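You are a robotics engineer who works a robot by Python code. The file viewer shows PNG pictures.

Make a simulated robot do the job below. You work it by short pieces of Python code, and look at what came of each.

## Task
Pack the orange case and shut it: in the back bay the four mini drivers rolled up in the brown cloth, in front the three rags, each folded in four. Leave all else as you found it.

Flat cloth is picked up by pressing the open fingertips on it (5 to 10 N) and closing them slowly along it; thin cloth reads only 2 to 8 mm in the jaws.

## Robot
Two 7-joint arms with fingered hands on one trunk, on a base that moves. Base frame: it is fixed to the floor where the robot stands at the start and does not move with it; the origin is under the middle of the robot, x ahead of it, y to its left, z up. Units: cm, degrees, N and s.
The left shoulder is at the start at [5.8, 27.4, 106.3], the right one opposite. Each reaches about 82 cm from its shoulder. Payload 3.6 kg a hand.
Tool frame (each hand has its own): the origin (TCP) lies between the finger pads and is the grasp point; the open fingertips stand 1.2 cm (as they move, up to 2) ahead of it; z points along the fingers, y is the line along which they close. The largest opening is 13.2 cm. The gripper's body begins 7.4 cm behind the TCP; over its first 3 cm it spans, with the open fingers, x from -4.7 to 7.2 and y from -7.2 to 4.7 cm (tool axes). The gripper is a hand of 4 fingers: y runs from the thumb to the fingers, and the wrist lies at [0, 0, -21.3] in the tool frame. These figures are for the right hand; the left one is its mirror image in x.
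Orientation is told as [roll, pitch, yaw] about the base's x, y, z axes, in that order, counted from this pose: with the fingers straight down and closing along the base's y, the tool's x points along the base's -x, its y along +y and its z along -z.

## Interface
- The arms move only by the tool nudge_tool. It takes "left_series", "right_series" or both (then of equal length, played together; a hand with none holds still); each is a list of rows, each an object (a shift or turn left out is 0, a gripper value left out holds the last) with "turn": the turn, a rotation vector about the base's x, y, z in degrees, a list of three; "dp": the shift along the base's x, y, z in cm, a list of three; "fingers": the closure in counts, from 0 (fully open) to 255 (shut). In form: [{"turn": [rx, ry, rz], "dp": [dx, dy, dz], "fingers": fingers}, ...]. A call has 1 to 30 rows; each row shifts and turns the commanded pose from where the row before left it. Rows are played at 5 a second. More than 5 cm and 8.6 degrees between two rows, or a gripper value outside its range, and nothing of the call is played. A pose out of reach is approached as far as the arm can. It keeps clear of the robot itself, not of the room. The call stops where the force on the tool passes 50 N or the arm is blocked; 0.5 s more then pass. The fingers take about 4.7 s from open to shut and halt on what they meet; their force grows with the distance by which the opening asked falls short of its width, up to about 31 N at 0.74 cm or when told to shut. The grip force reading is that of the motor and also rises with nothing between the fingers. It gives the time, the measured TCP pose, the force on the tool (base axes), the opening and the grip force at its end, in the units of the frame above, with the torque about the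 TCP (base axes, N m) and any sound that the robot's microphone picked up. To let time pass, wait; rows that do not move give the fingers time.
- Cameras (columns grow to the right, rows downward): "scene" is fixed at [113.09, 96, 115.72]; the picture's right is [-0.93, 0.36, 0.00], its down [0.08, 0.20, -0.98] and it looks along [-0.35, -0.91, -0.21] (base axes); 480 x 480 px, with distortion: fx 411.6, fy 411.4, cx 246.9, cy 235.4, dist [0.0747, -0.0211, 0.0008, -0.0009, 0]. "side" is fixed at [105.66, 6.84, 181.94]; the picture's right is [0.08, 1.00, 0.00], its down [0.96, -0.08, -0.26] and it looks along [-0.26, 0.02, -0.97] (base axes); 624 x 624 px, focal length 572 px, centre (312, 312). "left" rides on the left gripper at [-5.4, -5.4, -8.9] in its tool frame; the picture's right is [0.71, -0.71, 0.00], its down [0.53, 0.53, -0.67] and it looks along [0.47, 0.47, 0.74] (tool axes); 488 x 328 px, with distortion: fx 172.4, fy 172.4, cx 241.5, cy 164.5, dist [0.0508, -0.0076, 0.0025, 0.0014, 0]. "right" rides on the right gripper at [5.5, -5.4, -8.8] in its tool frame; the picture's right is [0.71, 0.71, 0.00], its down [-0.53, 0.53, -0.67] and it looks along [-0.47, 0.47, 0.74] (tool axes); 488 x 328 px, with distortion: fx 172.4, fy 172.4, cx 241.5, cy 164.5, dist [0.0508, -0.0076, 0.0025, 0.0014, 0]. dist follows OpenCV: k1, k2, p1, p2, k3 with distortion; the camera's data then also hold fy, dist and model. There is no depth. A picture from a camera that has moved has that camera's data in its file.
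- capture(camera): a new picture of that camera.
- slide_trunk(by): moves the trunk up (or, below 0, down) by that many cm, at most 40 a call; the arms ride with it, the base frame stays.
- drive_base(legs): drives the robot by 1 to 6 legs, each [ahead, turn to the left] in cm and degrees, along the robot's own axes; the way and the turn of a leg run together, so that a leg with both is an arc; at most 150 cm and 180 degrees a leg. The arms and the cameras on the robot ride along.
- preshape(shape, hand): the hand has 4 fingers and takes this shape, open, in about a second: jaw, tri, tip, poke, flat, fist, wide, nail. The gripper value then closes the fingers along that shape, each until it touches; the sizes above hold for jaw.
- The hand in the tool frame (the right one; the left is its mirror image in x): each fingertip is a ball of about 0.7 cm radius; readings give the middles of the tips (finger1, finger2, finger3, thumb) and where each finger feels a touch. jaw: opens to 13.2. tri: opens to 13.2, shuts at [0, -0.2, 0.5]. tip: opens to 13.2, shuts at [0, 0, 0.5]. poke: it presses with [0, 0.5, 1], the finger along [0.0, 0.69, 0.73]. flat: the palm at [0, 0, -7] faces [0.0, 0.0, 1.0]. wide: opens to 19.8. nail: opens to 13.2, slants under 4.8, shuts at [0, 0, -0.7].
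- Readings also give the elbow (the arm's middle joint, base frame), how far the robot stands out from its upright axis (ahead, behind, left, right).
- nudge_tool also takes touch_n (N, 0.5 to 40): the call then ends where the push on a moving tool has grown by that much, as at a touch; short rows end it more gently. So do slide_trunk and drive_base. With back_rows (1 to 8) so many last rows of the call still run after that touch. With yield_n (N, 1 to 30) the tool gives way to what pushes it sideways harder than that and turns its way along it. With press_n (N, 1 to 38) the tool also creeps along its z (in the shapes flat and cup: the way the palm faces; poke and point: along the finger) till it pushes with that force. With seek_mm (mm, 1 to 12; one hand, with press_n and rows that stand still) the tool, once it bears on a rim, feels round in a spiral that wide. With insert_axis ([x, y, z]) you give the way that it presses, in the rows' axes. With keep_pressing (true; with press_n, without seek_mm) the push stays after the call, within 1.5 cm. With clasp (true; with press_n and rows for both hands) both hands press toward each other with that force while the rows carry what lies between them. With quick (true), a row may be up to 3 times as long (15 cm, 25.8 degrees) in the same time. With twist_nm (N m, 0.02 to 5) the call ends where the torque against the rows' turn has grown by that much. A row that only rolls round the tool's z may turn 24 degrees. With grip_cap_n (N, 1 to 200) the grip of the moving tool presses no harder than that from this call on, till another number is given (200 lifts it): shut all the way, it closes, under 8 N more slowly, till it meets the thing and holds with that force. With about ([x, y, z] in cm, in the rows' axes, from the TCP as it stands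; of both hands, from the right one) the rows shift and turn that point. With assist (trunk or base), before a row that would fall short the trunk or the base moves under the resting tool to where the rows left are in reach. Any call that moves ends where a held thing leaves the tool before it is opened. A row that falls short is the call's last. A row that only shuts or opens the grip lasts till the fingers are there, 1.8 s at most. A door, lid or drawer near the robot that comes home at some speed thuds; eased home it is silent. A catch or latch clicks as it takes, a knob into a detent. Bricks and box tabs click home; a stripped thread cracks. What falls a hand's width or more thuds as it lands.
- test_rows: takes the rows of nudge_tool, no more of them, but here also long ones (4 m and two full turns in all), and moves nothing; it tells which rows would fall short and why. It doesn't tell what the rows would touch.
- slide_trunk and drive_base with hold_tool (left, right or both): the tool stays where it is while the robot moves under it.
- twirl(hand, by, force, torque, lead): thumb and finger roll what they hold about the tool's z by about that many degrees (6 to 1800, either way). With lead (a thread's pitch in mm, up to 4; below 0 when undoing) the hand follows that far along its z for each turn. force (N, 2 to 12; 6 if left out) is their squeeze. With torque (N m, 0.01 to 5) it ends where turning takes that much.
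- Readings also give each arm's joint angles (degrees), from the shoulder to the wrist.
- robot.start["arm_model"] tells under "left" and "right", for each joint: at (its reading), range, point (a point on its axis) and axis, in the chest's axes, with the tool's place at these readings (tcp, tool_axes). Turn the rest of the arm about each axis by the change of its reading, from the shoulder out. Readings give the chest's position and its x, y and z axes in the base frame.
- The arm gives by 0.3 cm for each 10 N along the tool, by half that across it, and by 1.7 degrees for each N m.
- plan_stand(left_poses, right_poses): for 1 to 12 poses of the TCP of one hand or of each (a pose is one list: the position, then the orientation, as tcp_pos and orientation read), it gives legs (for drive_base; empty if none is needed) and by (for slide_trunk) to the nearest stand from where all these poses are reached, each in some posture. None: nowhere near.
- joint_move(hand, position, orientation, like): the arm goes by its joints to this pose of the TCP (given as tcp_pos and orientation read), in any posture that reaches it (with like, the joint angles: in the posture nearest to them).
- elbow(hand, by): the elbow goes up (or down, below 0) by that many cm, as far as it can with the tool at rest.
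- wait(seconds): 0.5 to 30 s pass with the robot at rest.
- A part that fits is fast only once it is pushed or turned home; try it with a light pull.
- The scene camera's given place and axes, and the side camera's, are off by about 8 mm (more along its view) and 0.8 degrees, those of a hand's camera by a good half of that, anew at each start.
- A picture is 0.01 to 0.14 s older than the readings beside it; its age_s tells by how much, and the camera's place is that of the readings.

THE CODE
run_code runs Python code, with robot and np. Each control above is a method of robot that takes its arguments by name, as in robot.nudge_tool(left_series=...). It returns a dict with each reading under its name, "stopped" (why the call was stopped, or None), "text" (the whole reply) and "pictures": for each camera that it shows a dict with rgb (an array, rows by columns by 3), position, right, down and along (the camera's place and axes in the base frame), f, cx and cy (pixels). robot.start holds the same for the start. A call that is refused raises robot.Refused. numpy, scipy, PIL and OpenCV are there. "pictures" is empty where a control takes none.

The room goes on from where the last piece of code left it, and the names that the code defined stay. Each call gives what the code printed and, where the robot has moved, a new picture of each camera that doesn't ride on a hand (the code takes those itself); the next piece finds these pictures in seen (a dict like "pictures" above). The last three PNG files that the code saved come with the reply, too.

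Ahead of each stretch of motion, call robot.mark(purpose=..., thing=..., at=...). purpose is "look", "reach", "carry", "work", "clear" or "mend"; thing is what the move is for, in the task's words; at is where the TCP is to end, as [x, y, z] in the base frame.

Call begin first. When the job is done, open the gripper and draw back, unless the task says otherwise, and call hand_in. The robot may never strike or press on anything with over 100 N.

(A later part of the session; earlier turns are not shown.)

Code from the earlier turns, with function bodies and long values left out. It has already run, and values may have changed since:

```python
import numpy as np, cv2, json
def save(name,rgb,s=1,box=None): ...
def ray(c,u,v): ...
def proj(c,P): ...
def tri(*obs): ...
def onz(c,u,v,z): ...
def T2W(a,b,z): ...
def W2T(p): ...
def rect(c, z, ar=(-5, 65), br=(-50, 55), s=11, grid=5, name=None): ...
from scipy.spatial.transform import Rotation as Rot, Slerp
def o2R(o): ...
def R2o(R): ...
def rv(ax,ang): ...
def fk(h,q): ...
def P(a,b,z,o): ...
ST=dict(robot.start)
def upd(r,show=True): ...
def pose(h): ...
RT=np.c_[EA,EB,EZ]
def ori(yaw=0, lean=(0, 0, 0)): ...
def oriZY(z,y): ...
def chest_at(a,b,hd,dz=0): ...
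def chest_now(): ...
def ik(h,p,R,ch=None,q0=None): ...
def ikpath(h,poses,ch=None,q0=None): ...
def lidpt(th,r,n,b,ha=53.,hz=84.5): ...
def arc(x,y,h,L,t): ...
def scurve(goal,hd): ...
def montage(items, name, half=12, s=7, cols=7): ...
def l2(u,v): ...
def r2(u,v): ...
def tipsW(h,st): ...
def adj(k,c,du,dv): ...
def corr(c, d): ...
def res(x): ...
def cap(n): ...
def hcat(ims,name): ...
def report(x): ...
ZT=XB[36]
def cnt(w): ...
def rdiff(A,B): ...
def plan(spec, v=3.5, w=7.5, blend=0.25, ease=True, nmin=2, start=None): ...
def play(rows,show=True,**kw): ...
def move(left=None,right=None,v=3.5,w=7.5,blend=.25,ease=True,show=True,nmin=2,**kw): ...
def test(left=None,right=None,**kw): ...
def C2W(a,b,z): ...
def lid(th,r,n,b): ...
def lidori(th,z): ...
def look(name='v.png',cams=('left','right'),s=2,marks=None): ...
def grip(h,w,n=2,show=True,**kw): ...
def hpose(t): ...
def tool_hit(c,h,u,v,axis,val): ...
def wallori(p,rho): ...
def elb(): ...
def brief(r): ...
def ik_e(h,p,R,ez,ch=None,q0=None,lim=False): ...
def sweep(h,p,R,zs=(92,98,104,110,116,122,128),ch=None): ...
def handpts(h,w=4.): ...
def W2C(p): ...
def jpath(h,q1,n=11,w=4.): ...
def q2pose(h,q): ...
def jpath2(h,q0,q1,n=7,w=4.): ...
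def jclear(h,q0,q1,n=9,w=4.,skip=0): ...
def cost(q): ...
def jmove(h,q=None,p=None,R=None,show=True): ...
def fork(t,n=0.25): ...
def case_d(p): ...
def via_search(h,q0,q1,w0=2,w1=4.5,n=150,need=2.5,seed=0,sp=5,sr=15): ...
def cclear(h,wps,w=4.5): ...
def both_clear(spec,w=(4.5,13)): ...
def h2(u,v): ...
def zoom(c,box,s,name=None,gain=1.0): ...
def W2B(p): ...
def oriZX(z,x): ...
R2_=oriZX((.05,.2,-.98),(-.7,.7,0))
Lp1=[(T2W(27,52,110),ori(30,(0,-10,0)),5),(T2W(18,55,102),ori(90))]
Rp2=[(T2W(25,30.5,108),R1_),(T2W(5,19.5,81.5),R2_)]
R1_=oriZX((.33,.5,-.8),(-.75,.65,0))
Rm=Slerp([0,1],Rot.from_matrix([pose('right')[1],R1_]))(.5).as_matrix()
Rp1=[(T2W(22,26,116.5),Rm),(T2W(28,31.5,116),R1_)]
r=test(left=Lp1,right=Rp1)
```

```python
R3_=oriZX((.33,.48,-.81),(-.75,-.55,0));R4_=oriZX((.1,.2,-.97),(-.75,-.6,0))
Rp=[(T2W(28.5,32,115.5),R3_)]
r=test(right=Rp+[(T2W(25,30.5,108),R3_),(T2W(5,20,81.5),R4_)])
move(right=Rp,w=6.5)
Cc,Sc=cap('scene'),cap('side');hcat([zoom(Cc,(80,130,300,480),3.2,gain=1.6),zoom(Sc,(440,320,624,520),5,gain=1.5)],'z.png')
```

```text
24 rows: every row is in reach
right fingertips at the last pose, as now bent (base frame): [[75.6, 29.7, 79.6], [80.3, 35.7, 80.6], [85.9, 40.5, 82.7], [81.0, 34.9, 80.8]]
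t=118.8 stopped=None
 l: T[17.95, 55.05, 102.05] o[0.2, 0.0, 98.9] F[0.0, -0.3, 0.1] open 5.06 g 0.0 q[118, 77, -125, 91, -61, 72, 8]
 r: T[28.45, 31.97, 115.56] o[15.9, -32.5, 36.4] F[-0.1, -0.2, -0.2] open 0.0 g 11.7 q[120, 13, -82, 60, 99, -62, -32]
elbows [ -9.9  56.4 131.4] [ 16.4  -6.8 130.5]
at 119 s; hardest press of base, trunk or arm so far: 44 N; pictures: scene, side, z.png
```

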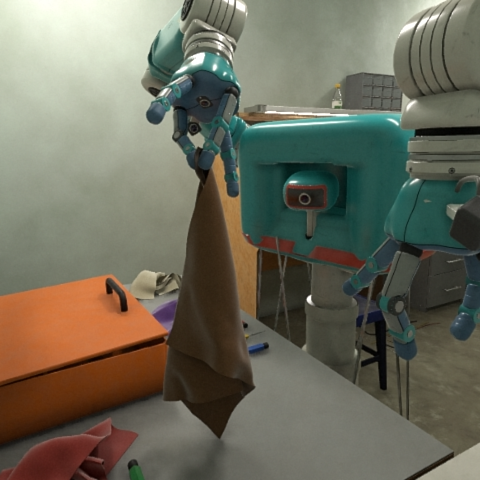

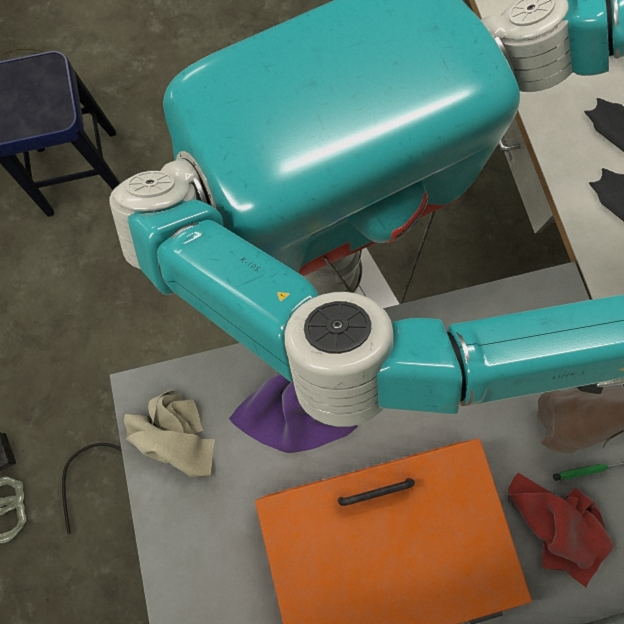

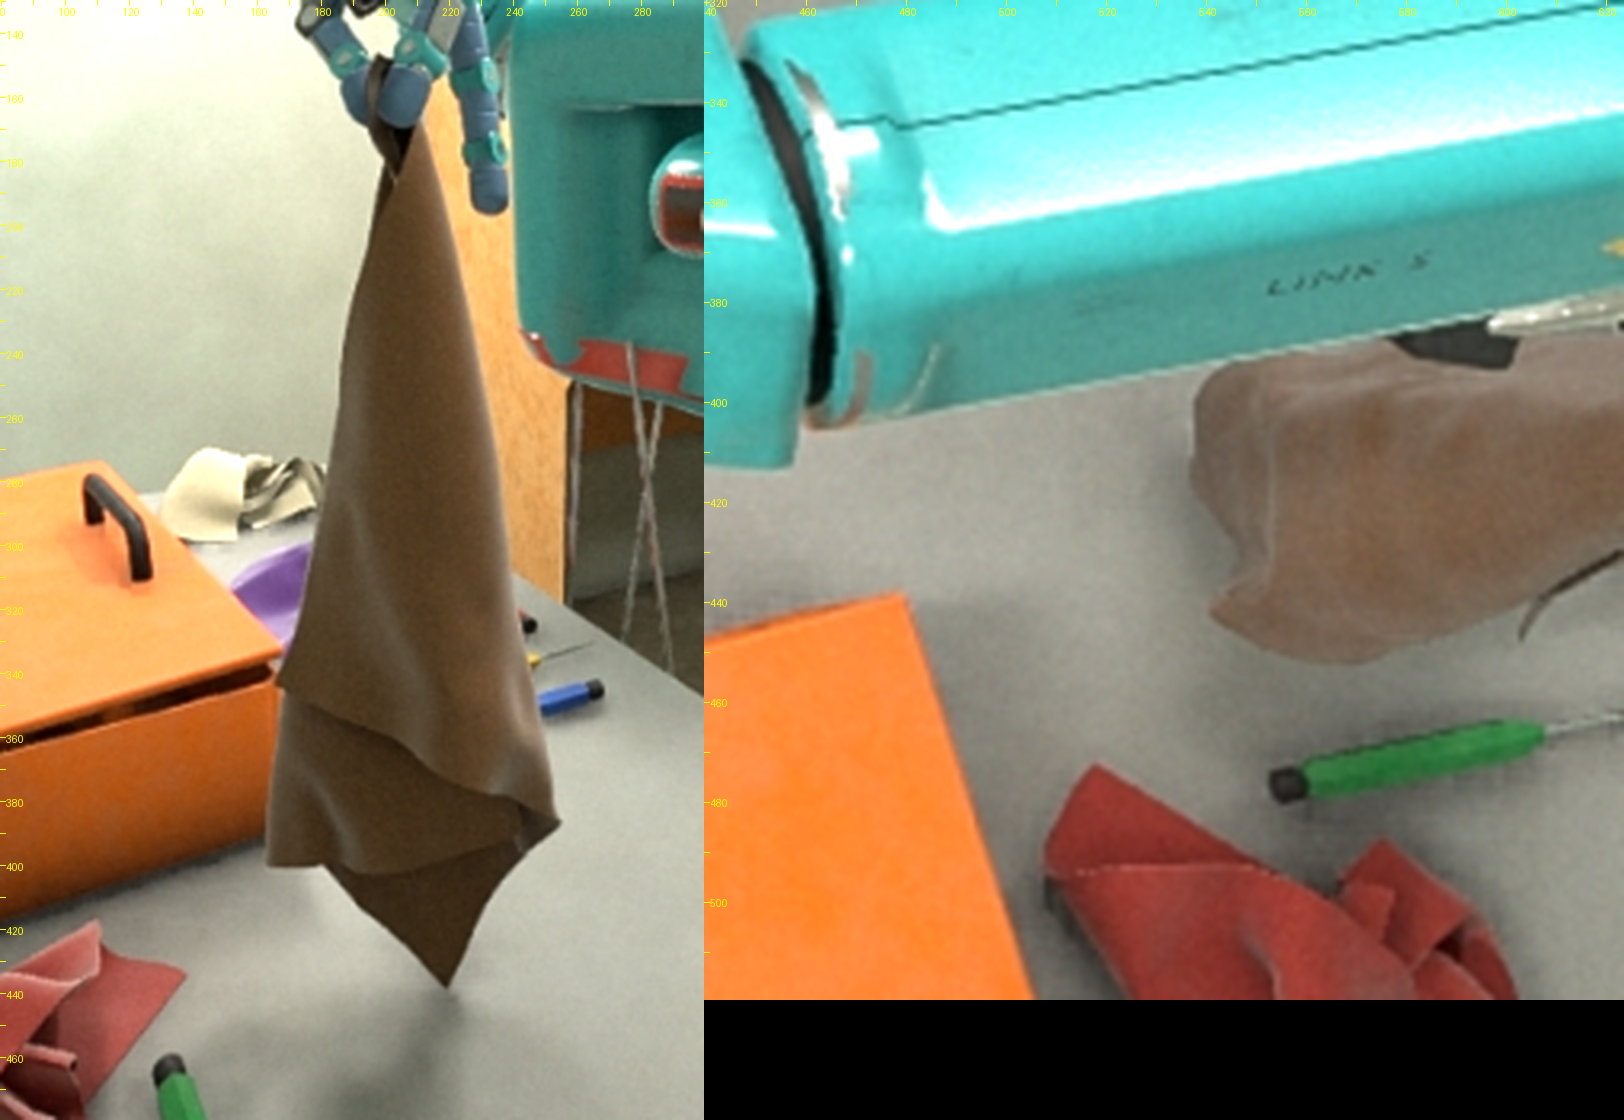

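```python
K,e=tri((Cc,166,344),(Sc,603,447.5));print(W2T(K).round(1),e)
for uv in[(608,438),(624,430)]:print(W2T(onz(Sc,*uv,K[2])).round(1))
Rr=pose('right')[1]
R5_=oriZX((.15,.45,-.88),(.45,-.85,0));print(np.round(RT.T@R5_,2), rdiff(Rr,R5_))
RLg=oriZY((.15,-.98,-.1),(-1,-.15,0));print(np.round(RT.T@RLg,2))
Rp=[(T2W(19,25,116),R5_)]
sl=Slerp([0,1],Rot.from_matrix([pose('left')[1],RLg]))
Lp=[(T2W(19,50,98),sl(.5).as_matrix(),4),(T2W(19,44,93),RLg)]
ikpath('right',Rp);ikpath('left',[e[:2] for e in Lp]+[(T2W(20,31,92),RLg)]);both_clear({'left':Lp,'right':Rp*2},(4,0))
r=test(left=Lp+[(T2W(20,31,92),RLg)])
```

```text
[32.6 31.4 94. ] [0.03, 0.03]
[31.5 32.6 94. ]
[30.9 35.3 94. ]
[[ 0.55 -0.82  0.15]
 [-0.78 -0.44  0.45]
 [-0.31 -0.36 -0.88]] [-18.36531309 -36.23462827  77.74884962]
[[ 0.01 -0.99  0.15]
 [-0.1  -0.15 -0.98]
 [ 0.99 -0.   -0.1 ]]
r [ 19.  25. 116.] err 0.0 0.0 [ 117   25  -72   87  101  -70 -107] elbow [ 19. -13. 132.]
l [19. 50. 98.] err 0.0 0.0 [  92   77 -110   76  -22   73  -17] elbow [ -9.  59. 124.]
l [19. 44. 93.] err 0.0 0.0 [ 63  66 -96  63  11  86 -36] elbow [ -7.  59. 112.]
l [20. 31. 92.] err 0.0 0.0 [ 65  63 -95  84  12  62 -39] elbow [ -6.  58. 111.]
min hands, caseL, caseR, tableL, tableR [17.  28.4 23.6  5.2 32.1]
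18 rows: every row is in reach
left fingertips at the last pose, as now bent (base frame): [[93.3, 50.0, 82.5], [91.0, 46.8, 91.9], [94.0, 48.1, 101.5], [97.1, 48.7, 91.9]]
at 119 s; hardest press of base, trunk or arm so far: 44 N; pictures: scene, side
```

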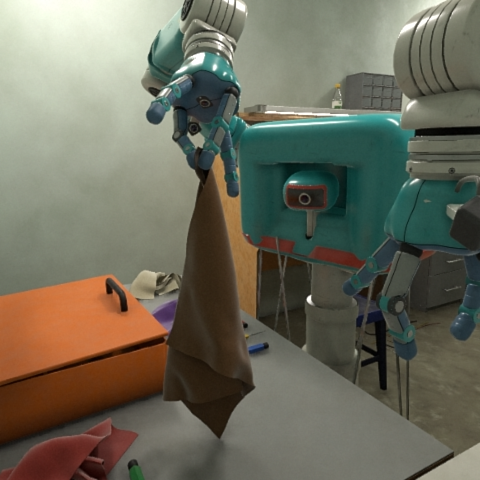

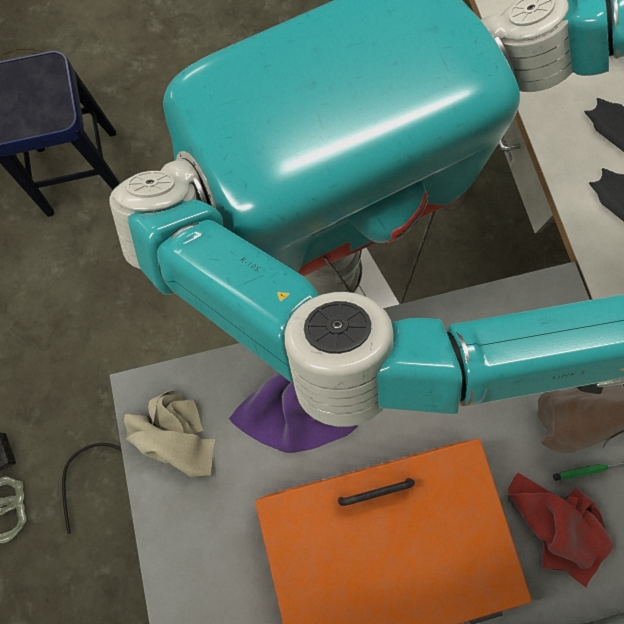

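```python
V=look('v.png',('left','right'),s=2.4,marks=[K])
```

```text
at 119 s; hardest press of base, trunk or arm so far: 44 N; pictures: v.png
```

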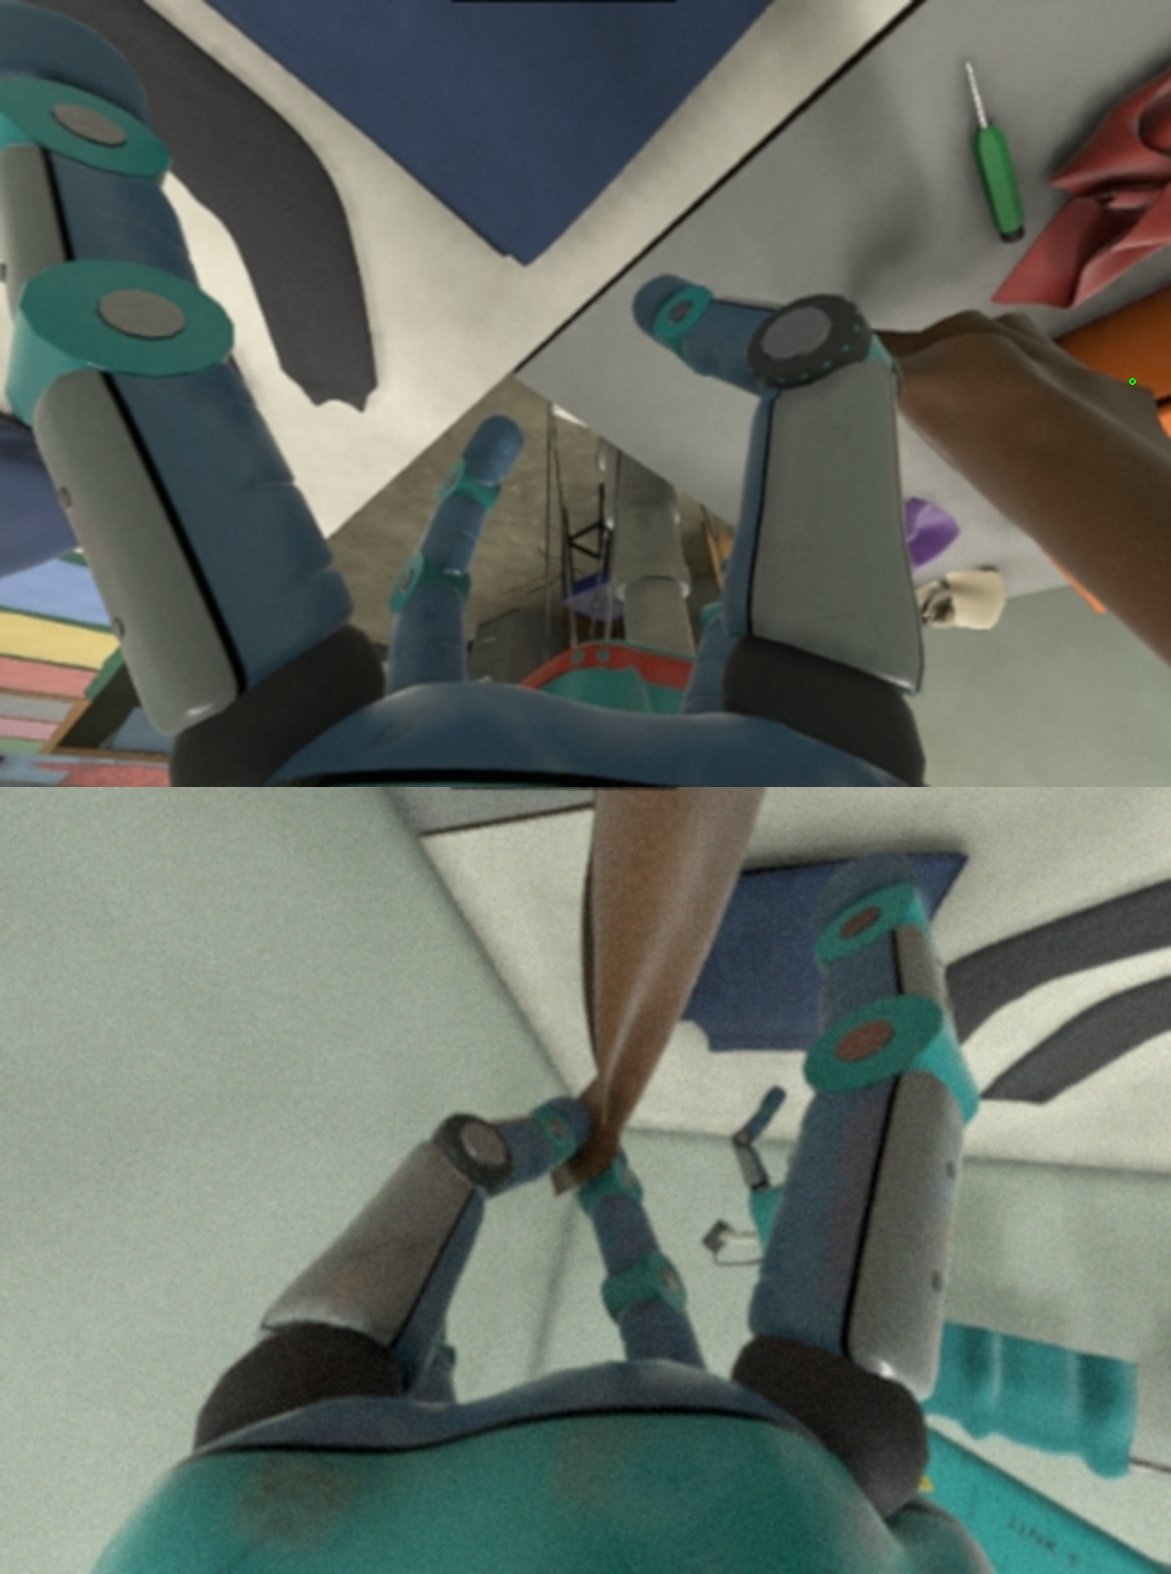

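```python
R6_=oriZX((.55,.72,-.42),(-.3,-.3,-.9))
Rp=[(T2W(32,39,116),R6_)]
r=test(right=Rp);ikpath('right',Rp)
if 'every row' in r['text']:
    move(right=Rp,v=1.8,w=5)
    Cc,Sc=cap('scene'),cap('side');hcat([zoom(Cc,(80,110,300,480),3.0,gain=1.6),zoom(Sc,(440,320,624,520),5,gain=1.5)],'z.png')
```

```text
7 rows: every row is in reach
right fingertips at the last pose, as now bent (base frame): [[102.7, 55.7, 108.9], [104.2, 59.2, 115.6], [106.5, 61.0, 122.6], [105.1, 58.4, 115.6]]
r [ 32.  39. 116.] err 0.0 0.0 [115   8 -87  62  58 -39 -18] elbow [ 17.  -5. 127.]
t=121.4 stopped=None
 l: T[17.97, 55.05, 102.06] o[0.2, 0.0, 98.9] F[0.2, -0.2, 0.1] open 5.06 g 0.0 q[118, 77, -125, 91, -61, 72, 8]
 r: T[31.97, 38.97, 115.98] o[7.4, -64.6, 53.9] F[0.3, -0.7, -0.4] open 0.0 g 12.2 q[116, 9, -89, 62, 60, -38, -18]
elbows [ -9.9  56.4 131.4] [ 16.6  -5.1 127.7]
at 123 s; hardest press of base, trunk or arm so far: 44 N; pictures: scene, side, z.png
```

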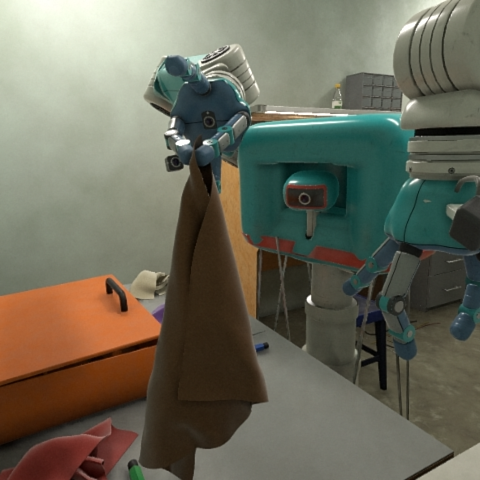

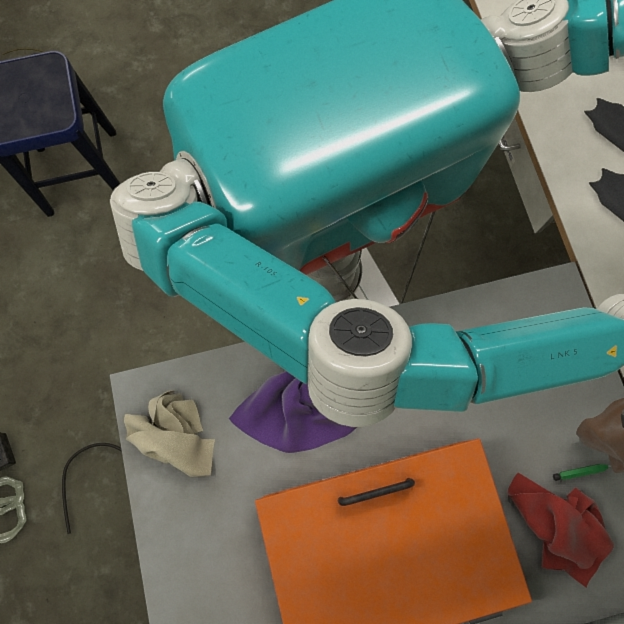

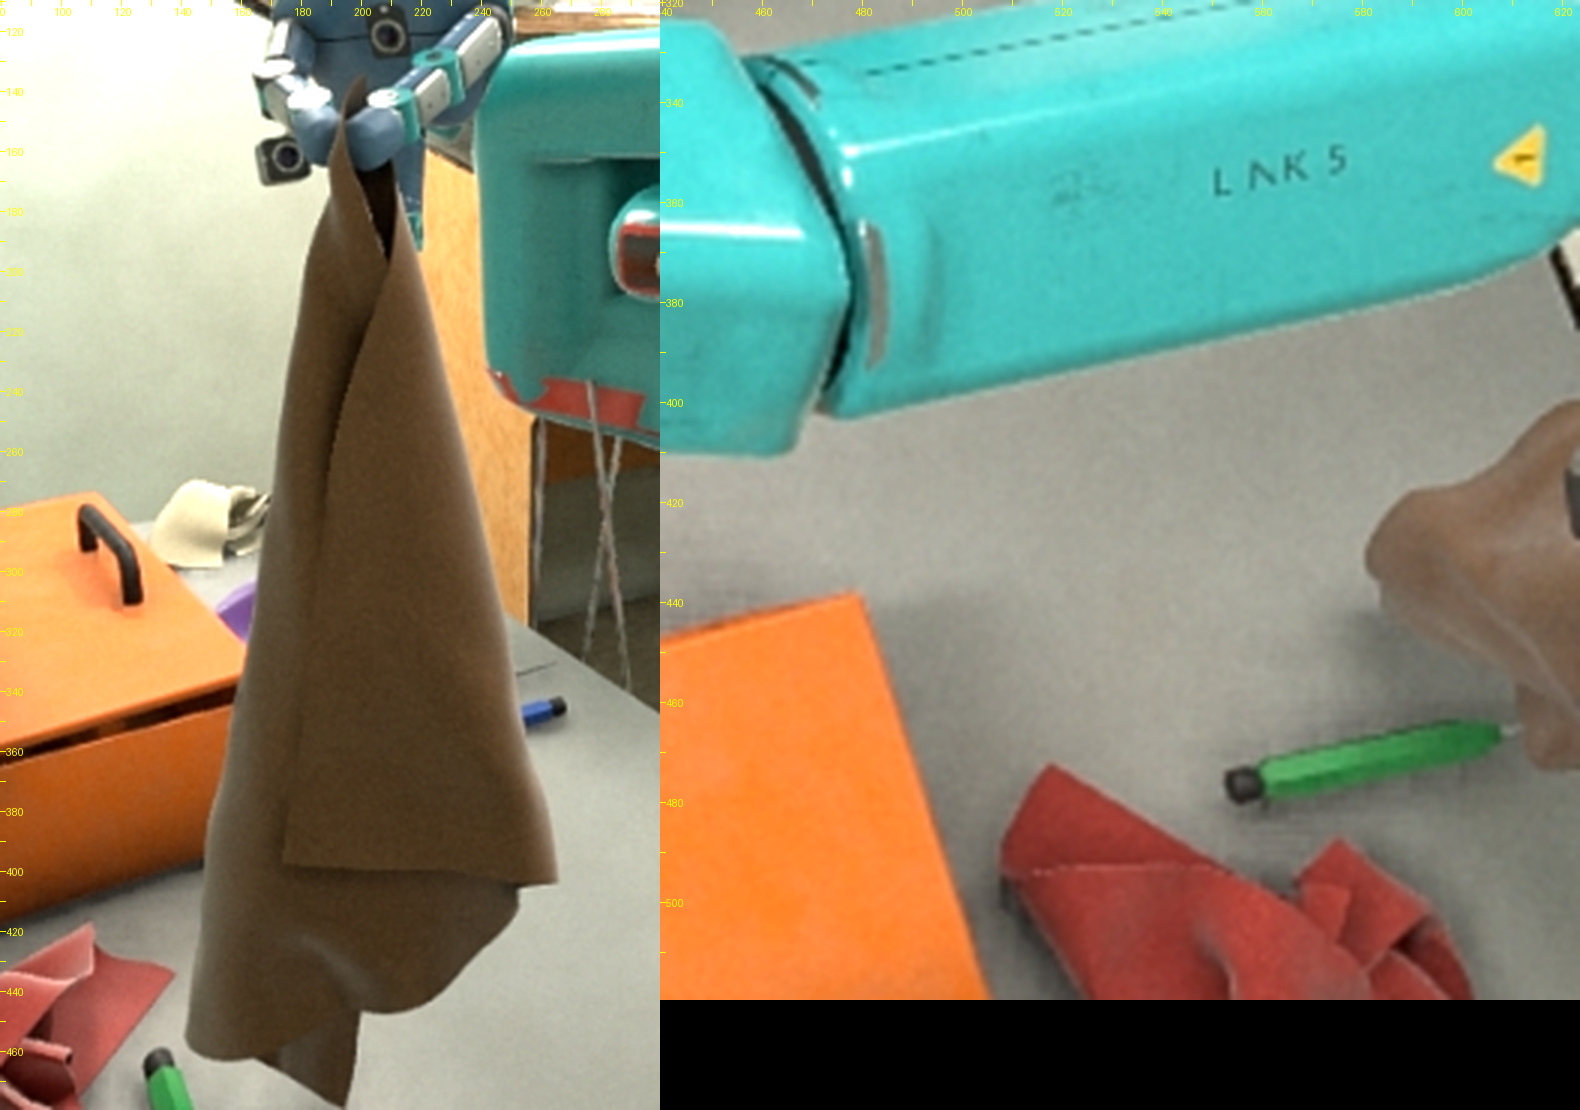

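```python
R4_=oriZX((.08,.15,-.98),(-.7,-.7,0));Rr=pose('right')[1]
Rp=[(T2W(30,38,110),Slerp([0,1],Rot.from_matrix([Rr,R4_]))(.15).as_matrix()),(T2W(4.5,20,82),R4_)]
both_clear({'right':Rp},(5,0));r=test(right=Rp)
if 'every row' in r['text']:
    move(right=Rp,v=2.5)
    Cc,Sc=cap('scene'),cap('side');V=look()
    zoom(Cc,(130,300,400,480),4.5,'z.png',gain=1.6)
```

```text
min hands, caseL, caseR, tableL, tableR [10.5 33.9 14.5 23.   2.3]
16 rows: every row is in reach
right fingertips at the last pose, as now bent (base frame): [[75.9, 28.9, 80.3], [79.8, 35.5, 81.0], [84.7, 41.0, 82.8], [80.6, 34.8, 81.2]]
t=128.5 stopped=None
 l: T[17.98, 55.0, 101.99] o[0.2, 0.0, 98.9] F[0.5, -0.2, 0.0] open 5.06 g 0.1 q[118, 77, -125, 91, -61, 71, 8]
 r: T[4.44, 19.95, 81.93] o[2.7, -9.7, 53.6] F[-0.1, 0.0, 0.0] open 0.0 g 11.8 q[100, 0, -100, 100, 76, -59, 4]
elbows [ -9.8  56.4 131.4] [ 17.7  -3.7 117. ]
at 128 s; hardest press of base, trunk or arm so far: 44 N; pictures: scene, side, v.png, z.png
```

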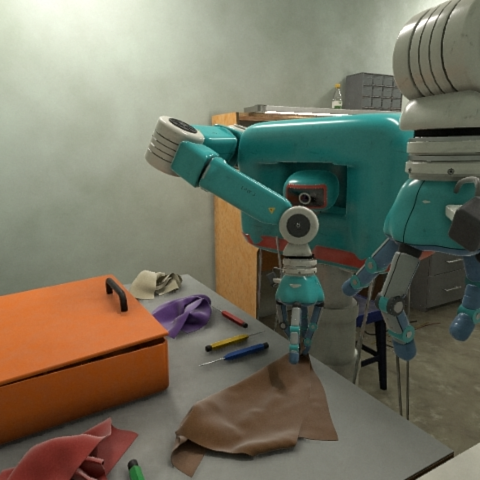

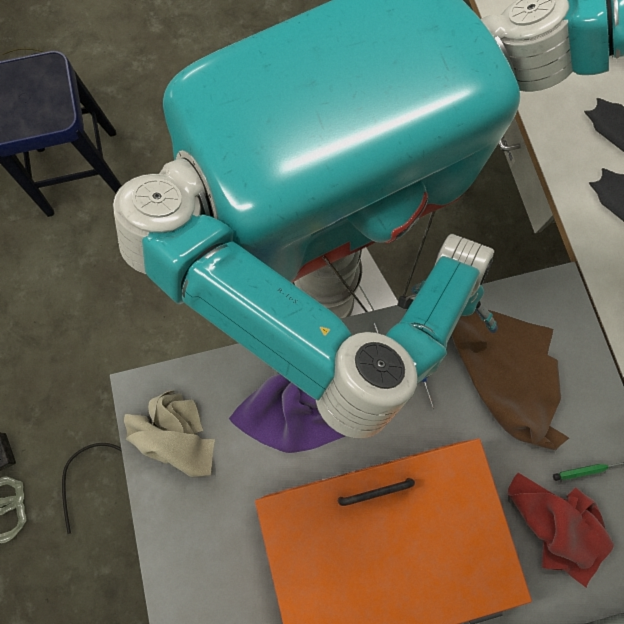

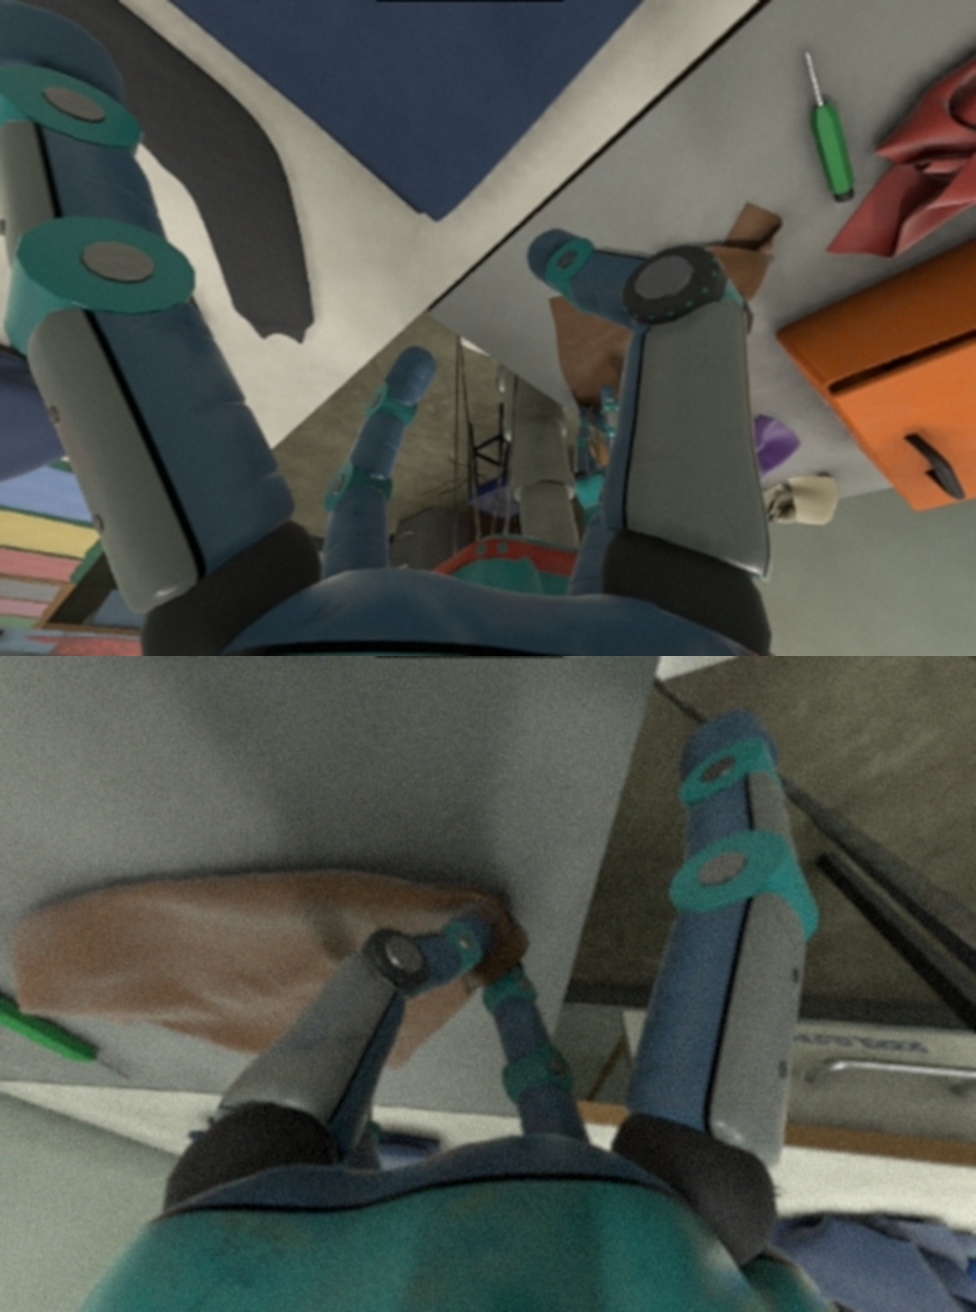

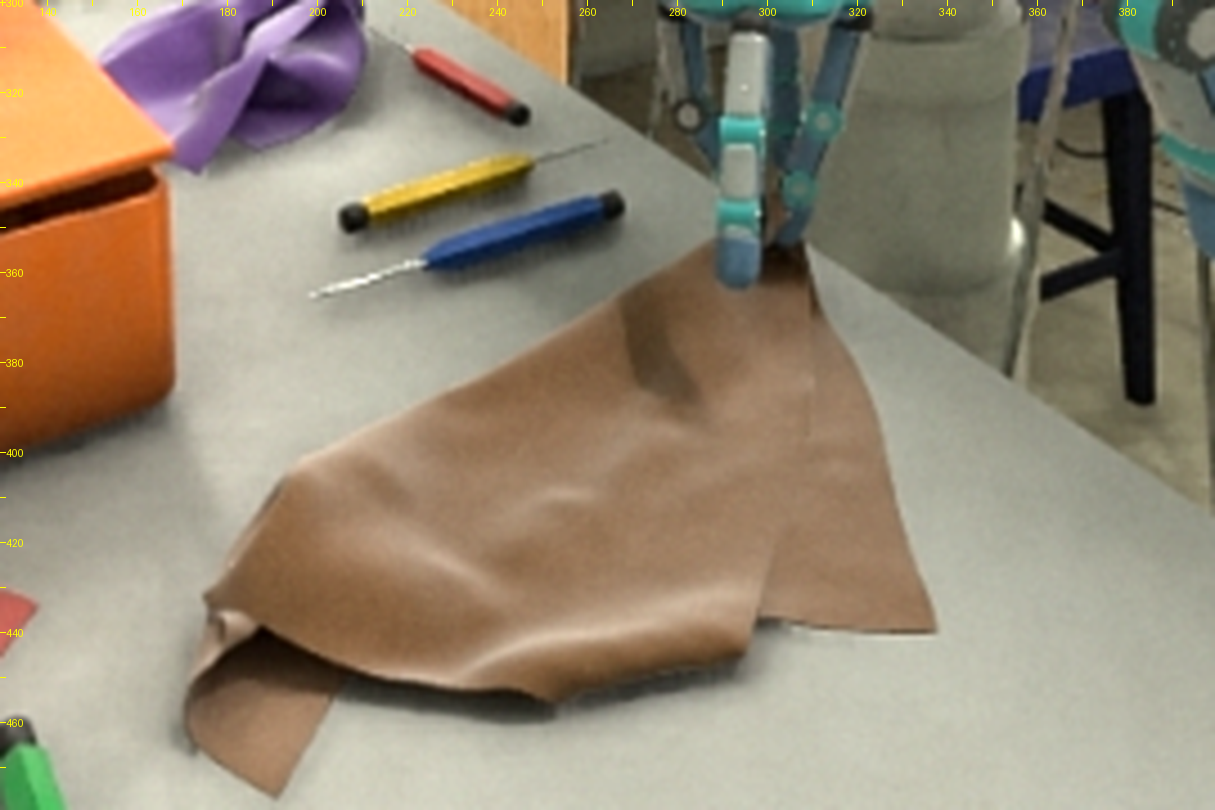

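```python
hcat([rect(Sc,ZT+.2,ar=(-3,37),br=(10,48),s=20,grid=2),rect(Cc,ZT+.2,ar=(-3,37),br=(10,48),s=20,grid=2)],'t.png')
print(W2T(onz(Cc,337,439.5,ZT+.2)),W2T(onz(Sc,553,329,ZT+.2)),tri((Cc,337,439.5),(Sc,553,329)))
```

```text
[11.74503602 38.05108667 78.06186156] [11.64235536 37.9903065  78.06186156] (array([84.5033756 , 53.86600722, 78.00486296]), [0.03, 0.03])
at 128 s; hardest press of base, trunk or arm so far: 44 N; pictures: t.png
```

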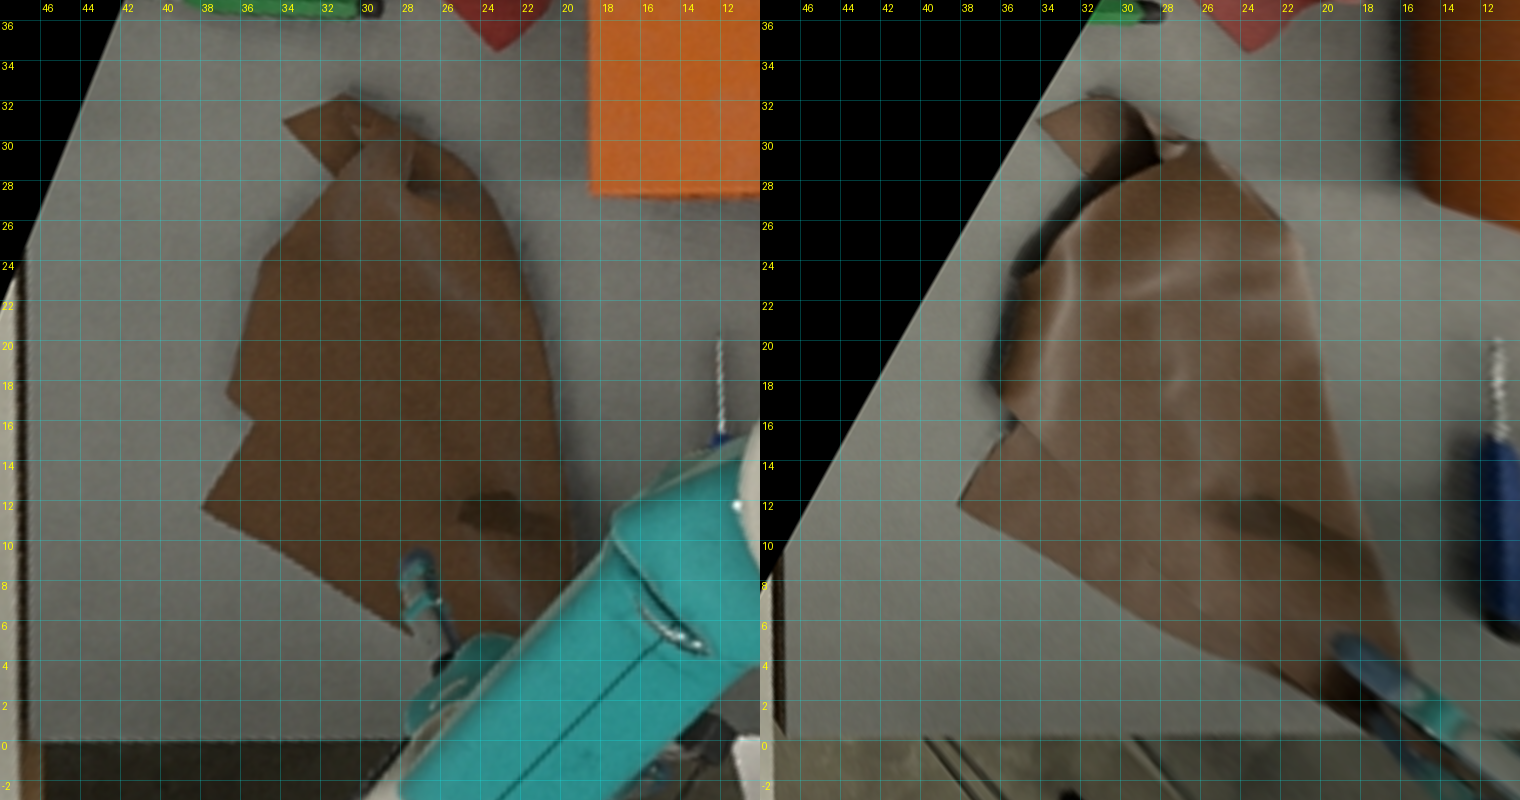

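```python
def yaw_for(d): return np.degrees(np.arctan2(-d[0],d[1]))   # yaw at which tool y points along d (table axes)
cK=np.array([11.7,38.0]);bis=np.array([.23,-.97]);pc=cK+3.1*bis;Rp_=ori(yaw_for(-bis))
Lp=[(T2W(*(pc+[1,4]),90),ori(30),2.5),(T2W(*pc,ZT+2.6),Rp_)]
both_clear({'left':Lp},(2.5,0));r=test(left=Lp)
robot.mark(purpose='reach',thing='second corner of the brown cloth',at=T2W(*pc,ZT+1.3).tolist())
move(left=Lp,v=3.2)
def tipsdown(h): 
    t=tipsW(h,ST);return [np.r_[t[i,:2],ZT+.2] for i in(1,3)]
V=look('v.png',('left',),s=2.4,marks=tipsdown('left')+[T2W(*cK,ZT+.2)])
```

```text
min hands, caseL, caseR, tableL, tableR [ 3.8 15.4 18.5  1.4  2.2]
13 rows: every row is in reach
left fingertips at the last pose, as now bent (base frame): [[94.6, 54.7, 81.3], [84.5, 54.0, 79.9], [76.9, 47.4, 81.3], [86.9, 48.1, 80.0]]
t=131.6 stopped=None
 l: T[12.47, 34.97, 80.44] o[-0.3, 0.2, 22.6] F[0.2, 0.0, 0.0] open 2.42 g 0.2 q[98, 53, -124, 116, -96, 43, -11]
 r: T[4.47, 19.99, 81.95] o[2.7, -9.8, 53.6] F[0.0, 0.0, 0.0] open 0.0 g 12.0 q[100, 0, -100, 100, 76, -59, 4]
elbows [  1.8  51.7 123.1] [ 17.7  -3.7 117. ]
at 132 s; hardest press of base, trunk or arm so far: 44 N; pictures: scene, side, v.png
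```

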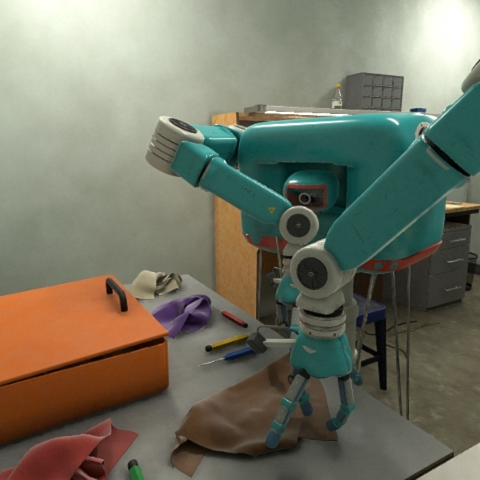

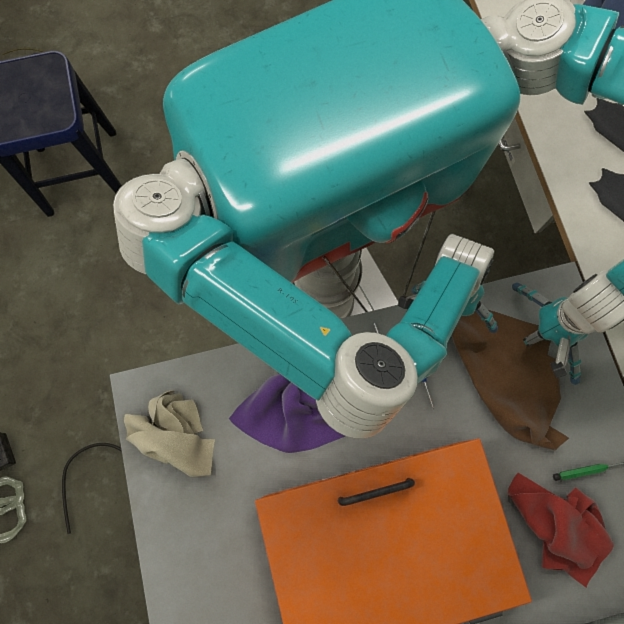

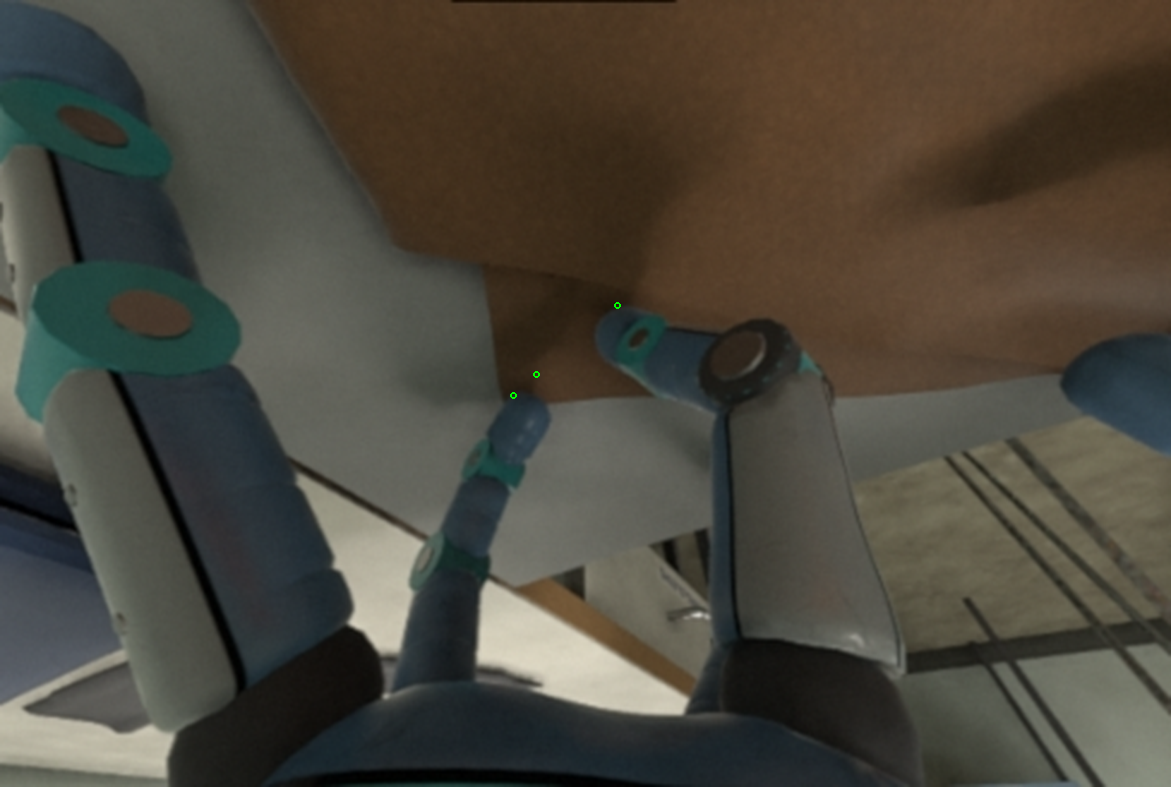

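```python
pc=pc-0.4*bis
r=move(left=[(T2W(*pc,ZT+1.9),Rp_),(T2W(*pc,ZT+0.7),Rp_)],v=0.3,ease=False,blend=0,touch_n=2.5)
def pinch(h,w0,n=8,press=6,cap_n=12,hold=3,show=True):
    hs=[h] if isinstance(h,str) else h
    rows=[{'dp':[0,0,0]}]*2+[{'dp':[0,0,0],'fingers':cnt(w0*(1-(k+1)/n))} for k in range(n)]+[{'dp':[0,0,0]}]*hold
    return upd(robot.nudge_tool(**{k+'_series':rows for k in hs},press_n=press,grip_cap_n=cap_n),show)
r=pinch('left',2.4);print(ST['left_fingertips'])
V=look('v.png',('left',),s=2.4)
```

```text
t=133.2 stopped=stopped in row 6 (left hand): the force on the tool changed by as much as was asked; the commanded pose now lies on the row's line, as far along as the tool got
 l: T[12.29, 35.43, 79.58] o[0.1, -0.2, 22.6] F[0.0, -0.1, 0.9] open 2.44 g 0.1 q[97, 53, -125, 116, -98, 43, -10]
 r: T[4.44, 19.98, 81.97] o[2.7, -9.8, 53.6] F[0.0, 0.1, 0.0] open 0.0 g 11.3 q[100, 0, -100, 100, 76, -59, 4]
  stopped in row 6 (left hand): the force on the tool changed by as much as was asked; the commanded pose now lies on the row's line, as far along as the tool got
elbows [  1.8  51.8 122.5] [ 17.7  -3.7 117. ]
t=137.2 stopped=None
 l: T[12.35, 35.35, 79.23] o[-0.1, -0.3, 22.5] F[1.0, -1.0, 6.0] open 1.15 g 11.8 q[96, 52, -125, 116, -99, 42, -10]
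 r: T[4.43, 19.97, 81.97] o[2.7, -9.8, 53.6] F[0.0, 0.1, 0.0] open 0.0 g 12.3 q[100, 0, -100, 100, 76, -59, 4]
  left_mean force: [0.32, -0.4, 4.96]
  right_mean force: [-0.06, 0.11, -0.02]
elbows [  1.9  51.7 122.2] [ 17.7  -3.7 117. ]
[[-7.57, -0.04, 0.4], [-0.13, 0.6, 0.16], [8.5, 0.03, -0.04], [0.04, -0.61, 0.2]]
at 137 s; hardest press of base, trunk or arm so far: 44 N; pictures: scene, side, v.png
```

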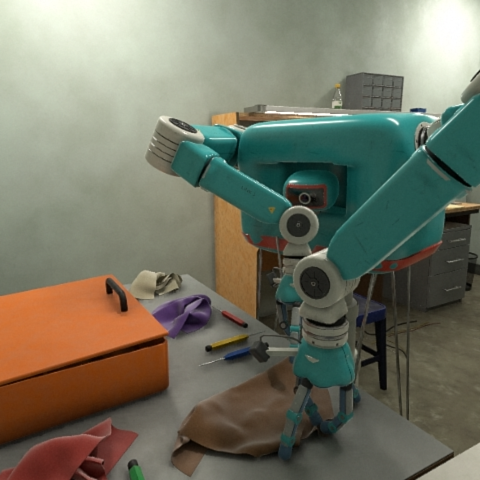

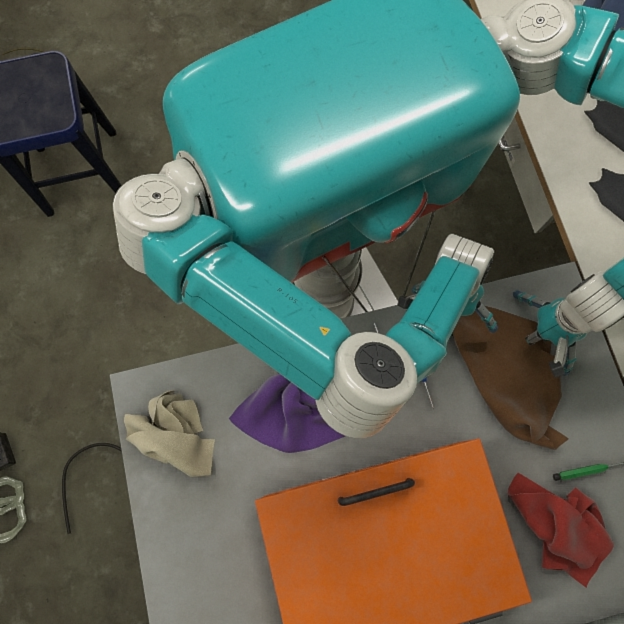

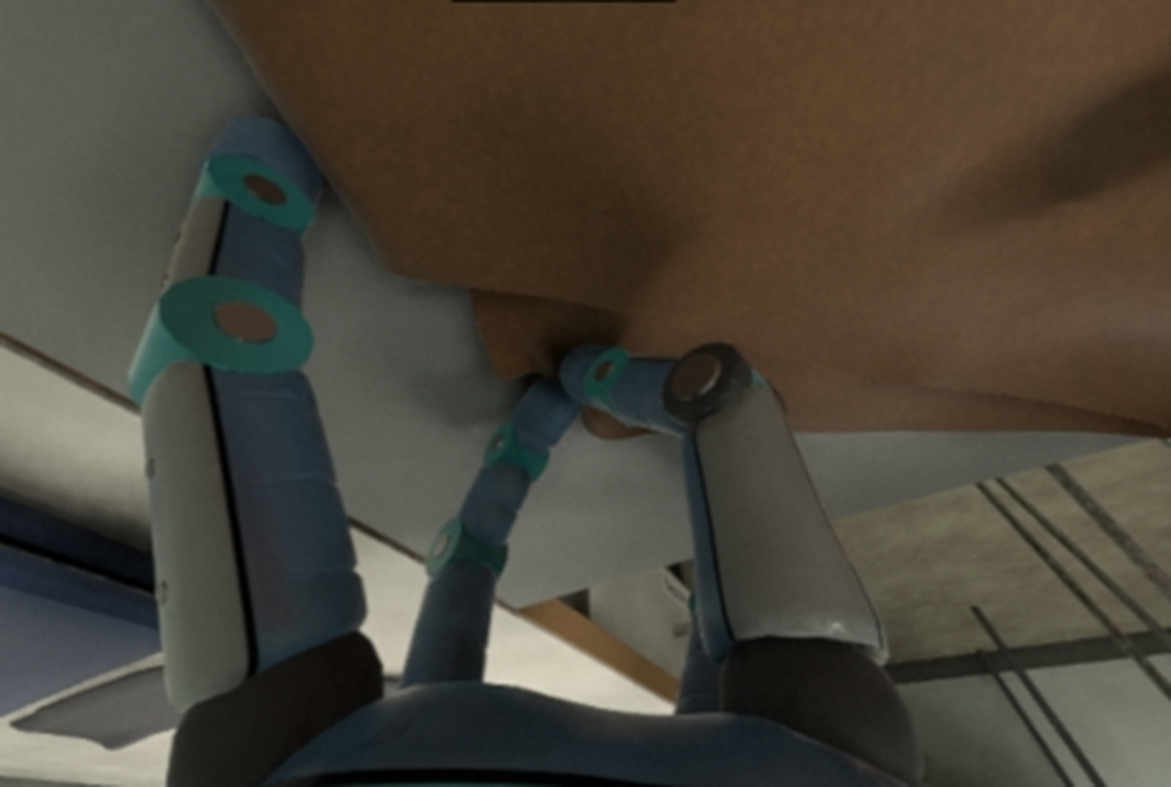

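```python
robot.mark(purpose='mend',thing='brown cloth: lift by two corners and lay it flat',at=T2W(*pc,ZT+5).tolist())
r=move(left=[(T2W(*pc,ZT+5.0),Rp_)],v=1.2);print(ST['left_fingertips'])
V=look('v.png',('left',),s=2.4)
```

```text
t=138.8 stopped=None
 l: T[12.28, 35.4, 82.53] o[0.3, 0.2, 22.5] F[0.0, -0.1, 0.0] open 1.08 g 12.1 q[100, 55, -124, 118, -94, 46, -13]
 r: T[4.46, 19.99, 81.97] o[2.7, -9.8, 53.6] F[-0.2, 0.1, 0.1] open 0.0 g 11.7 q[100, 0, -100, 100, 76, -59, 4]
elbows [  0.8  52.2 124.5] [ 17.7  -3.7 117. ]
[[-7.57, -0.04, 0.4], [-0.13, 0.6, 0.16], [8.5, 0.03, -0.04], [0.04, -0.61, 0.2]]
at 139 s; hardest press of base, trunk or arm so far: 44 N; pictures: scene, side, v.png
```

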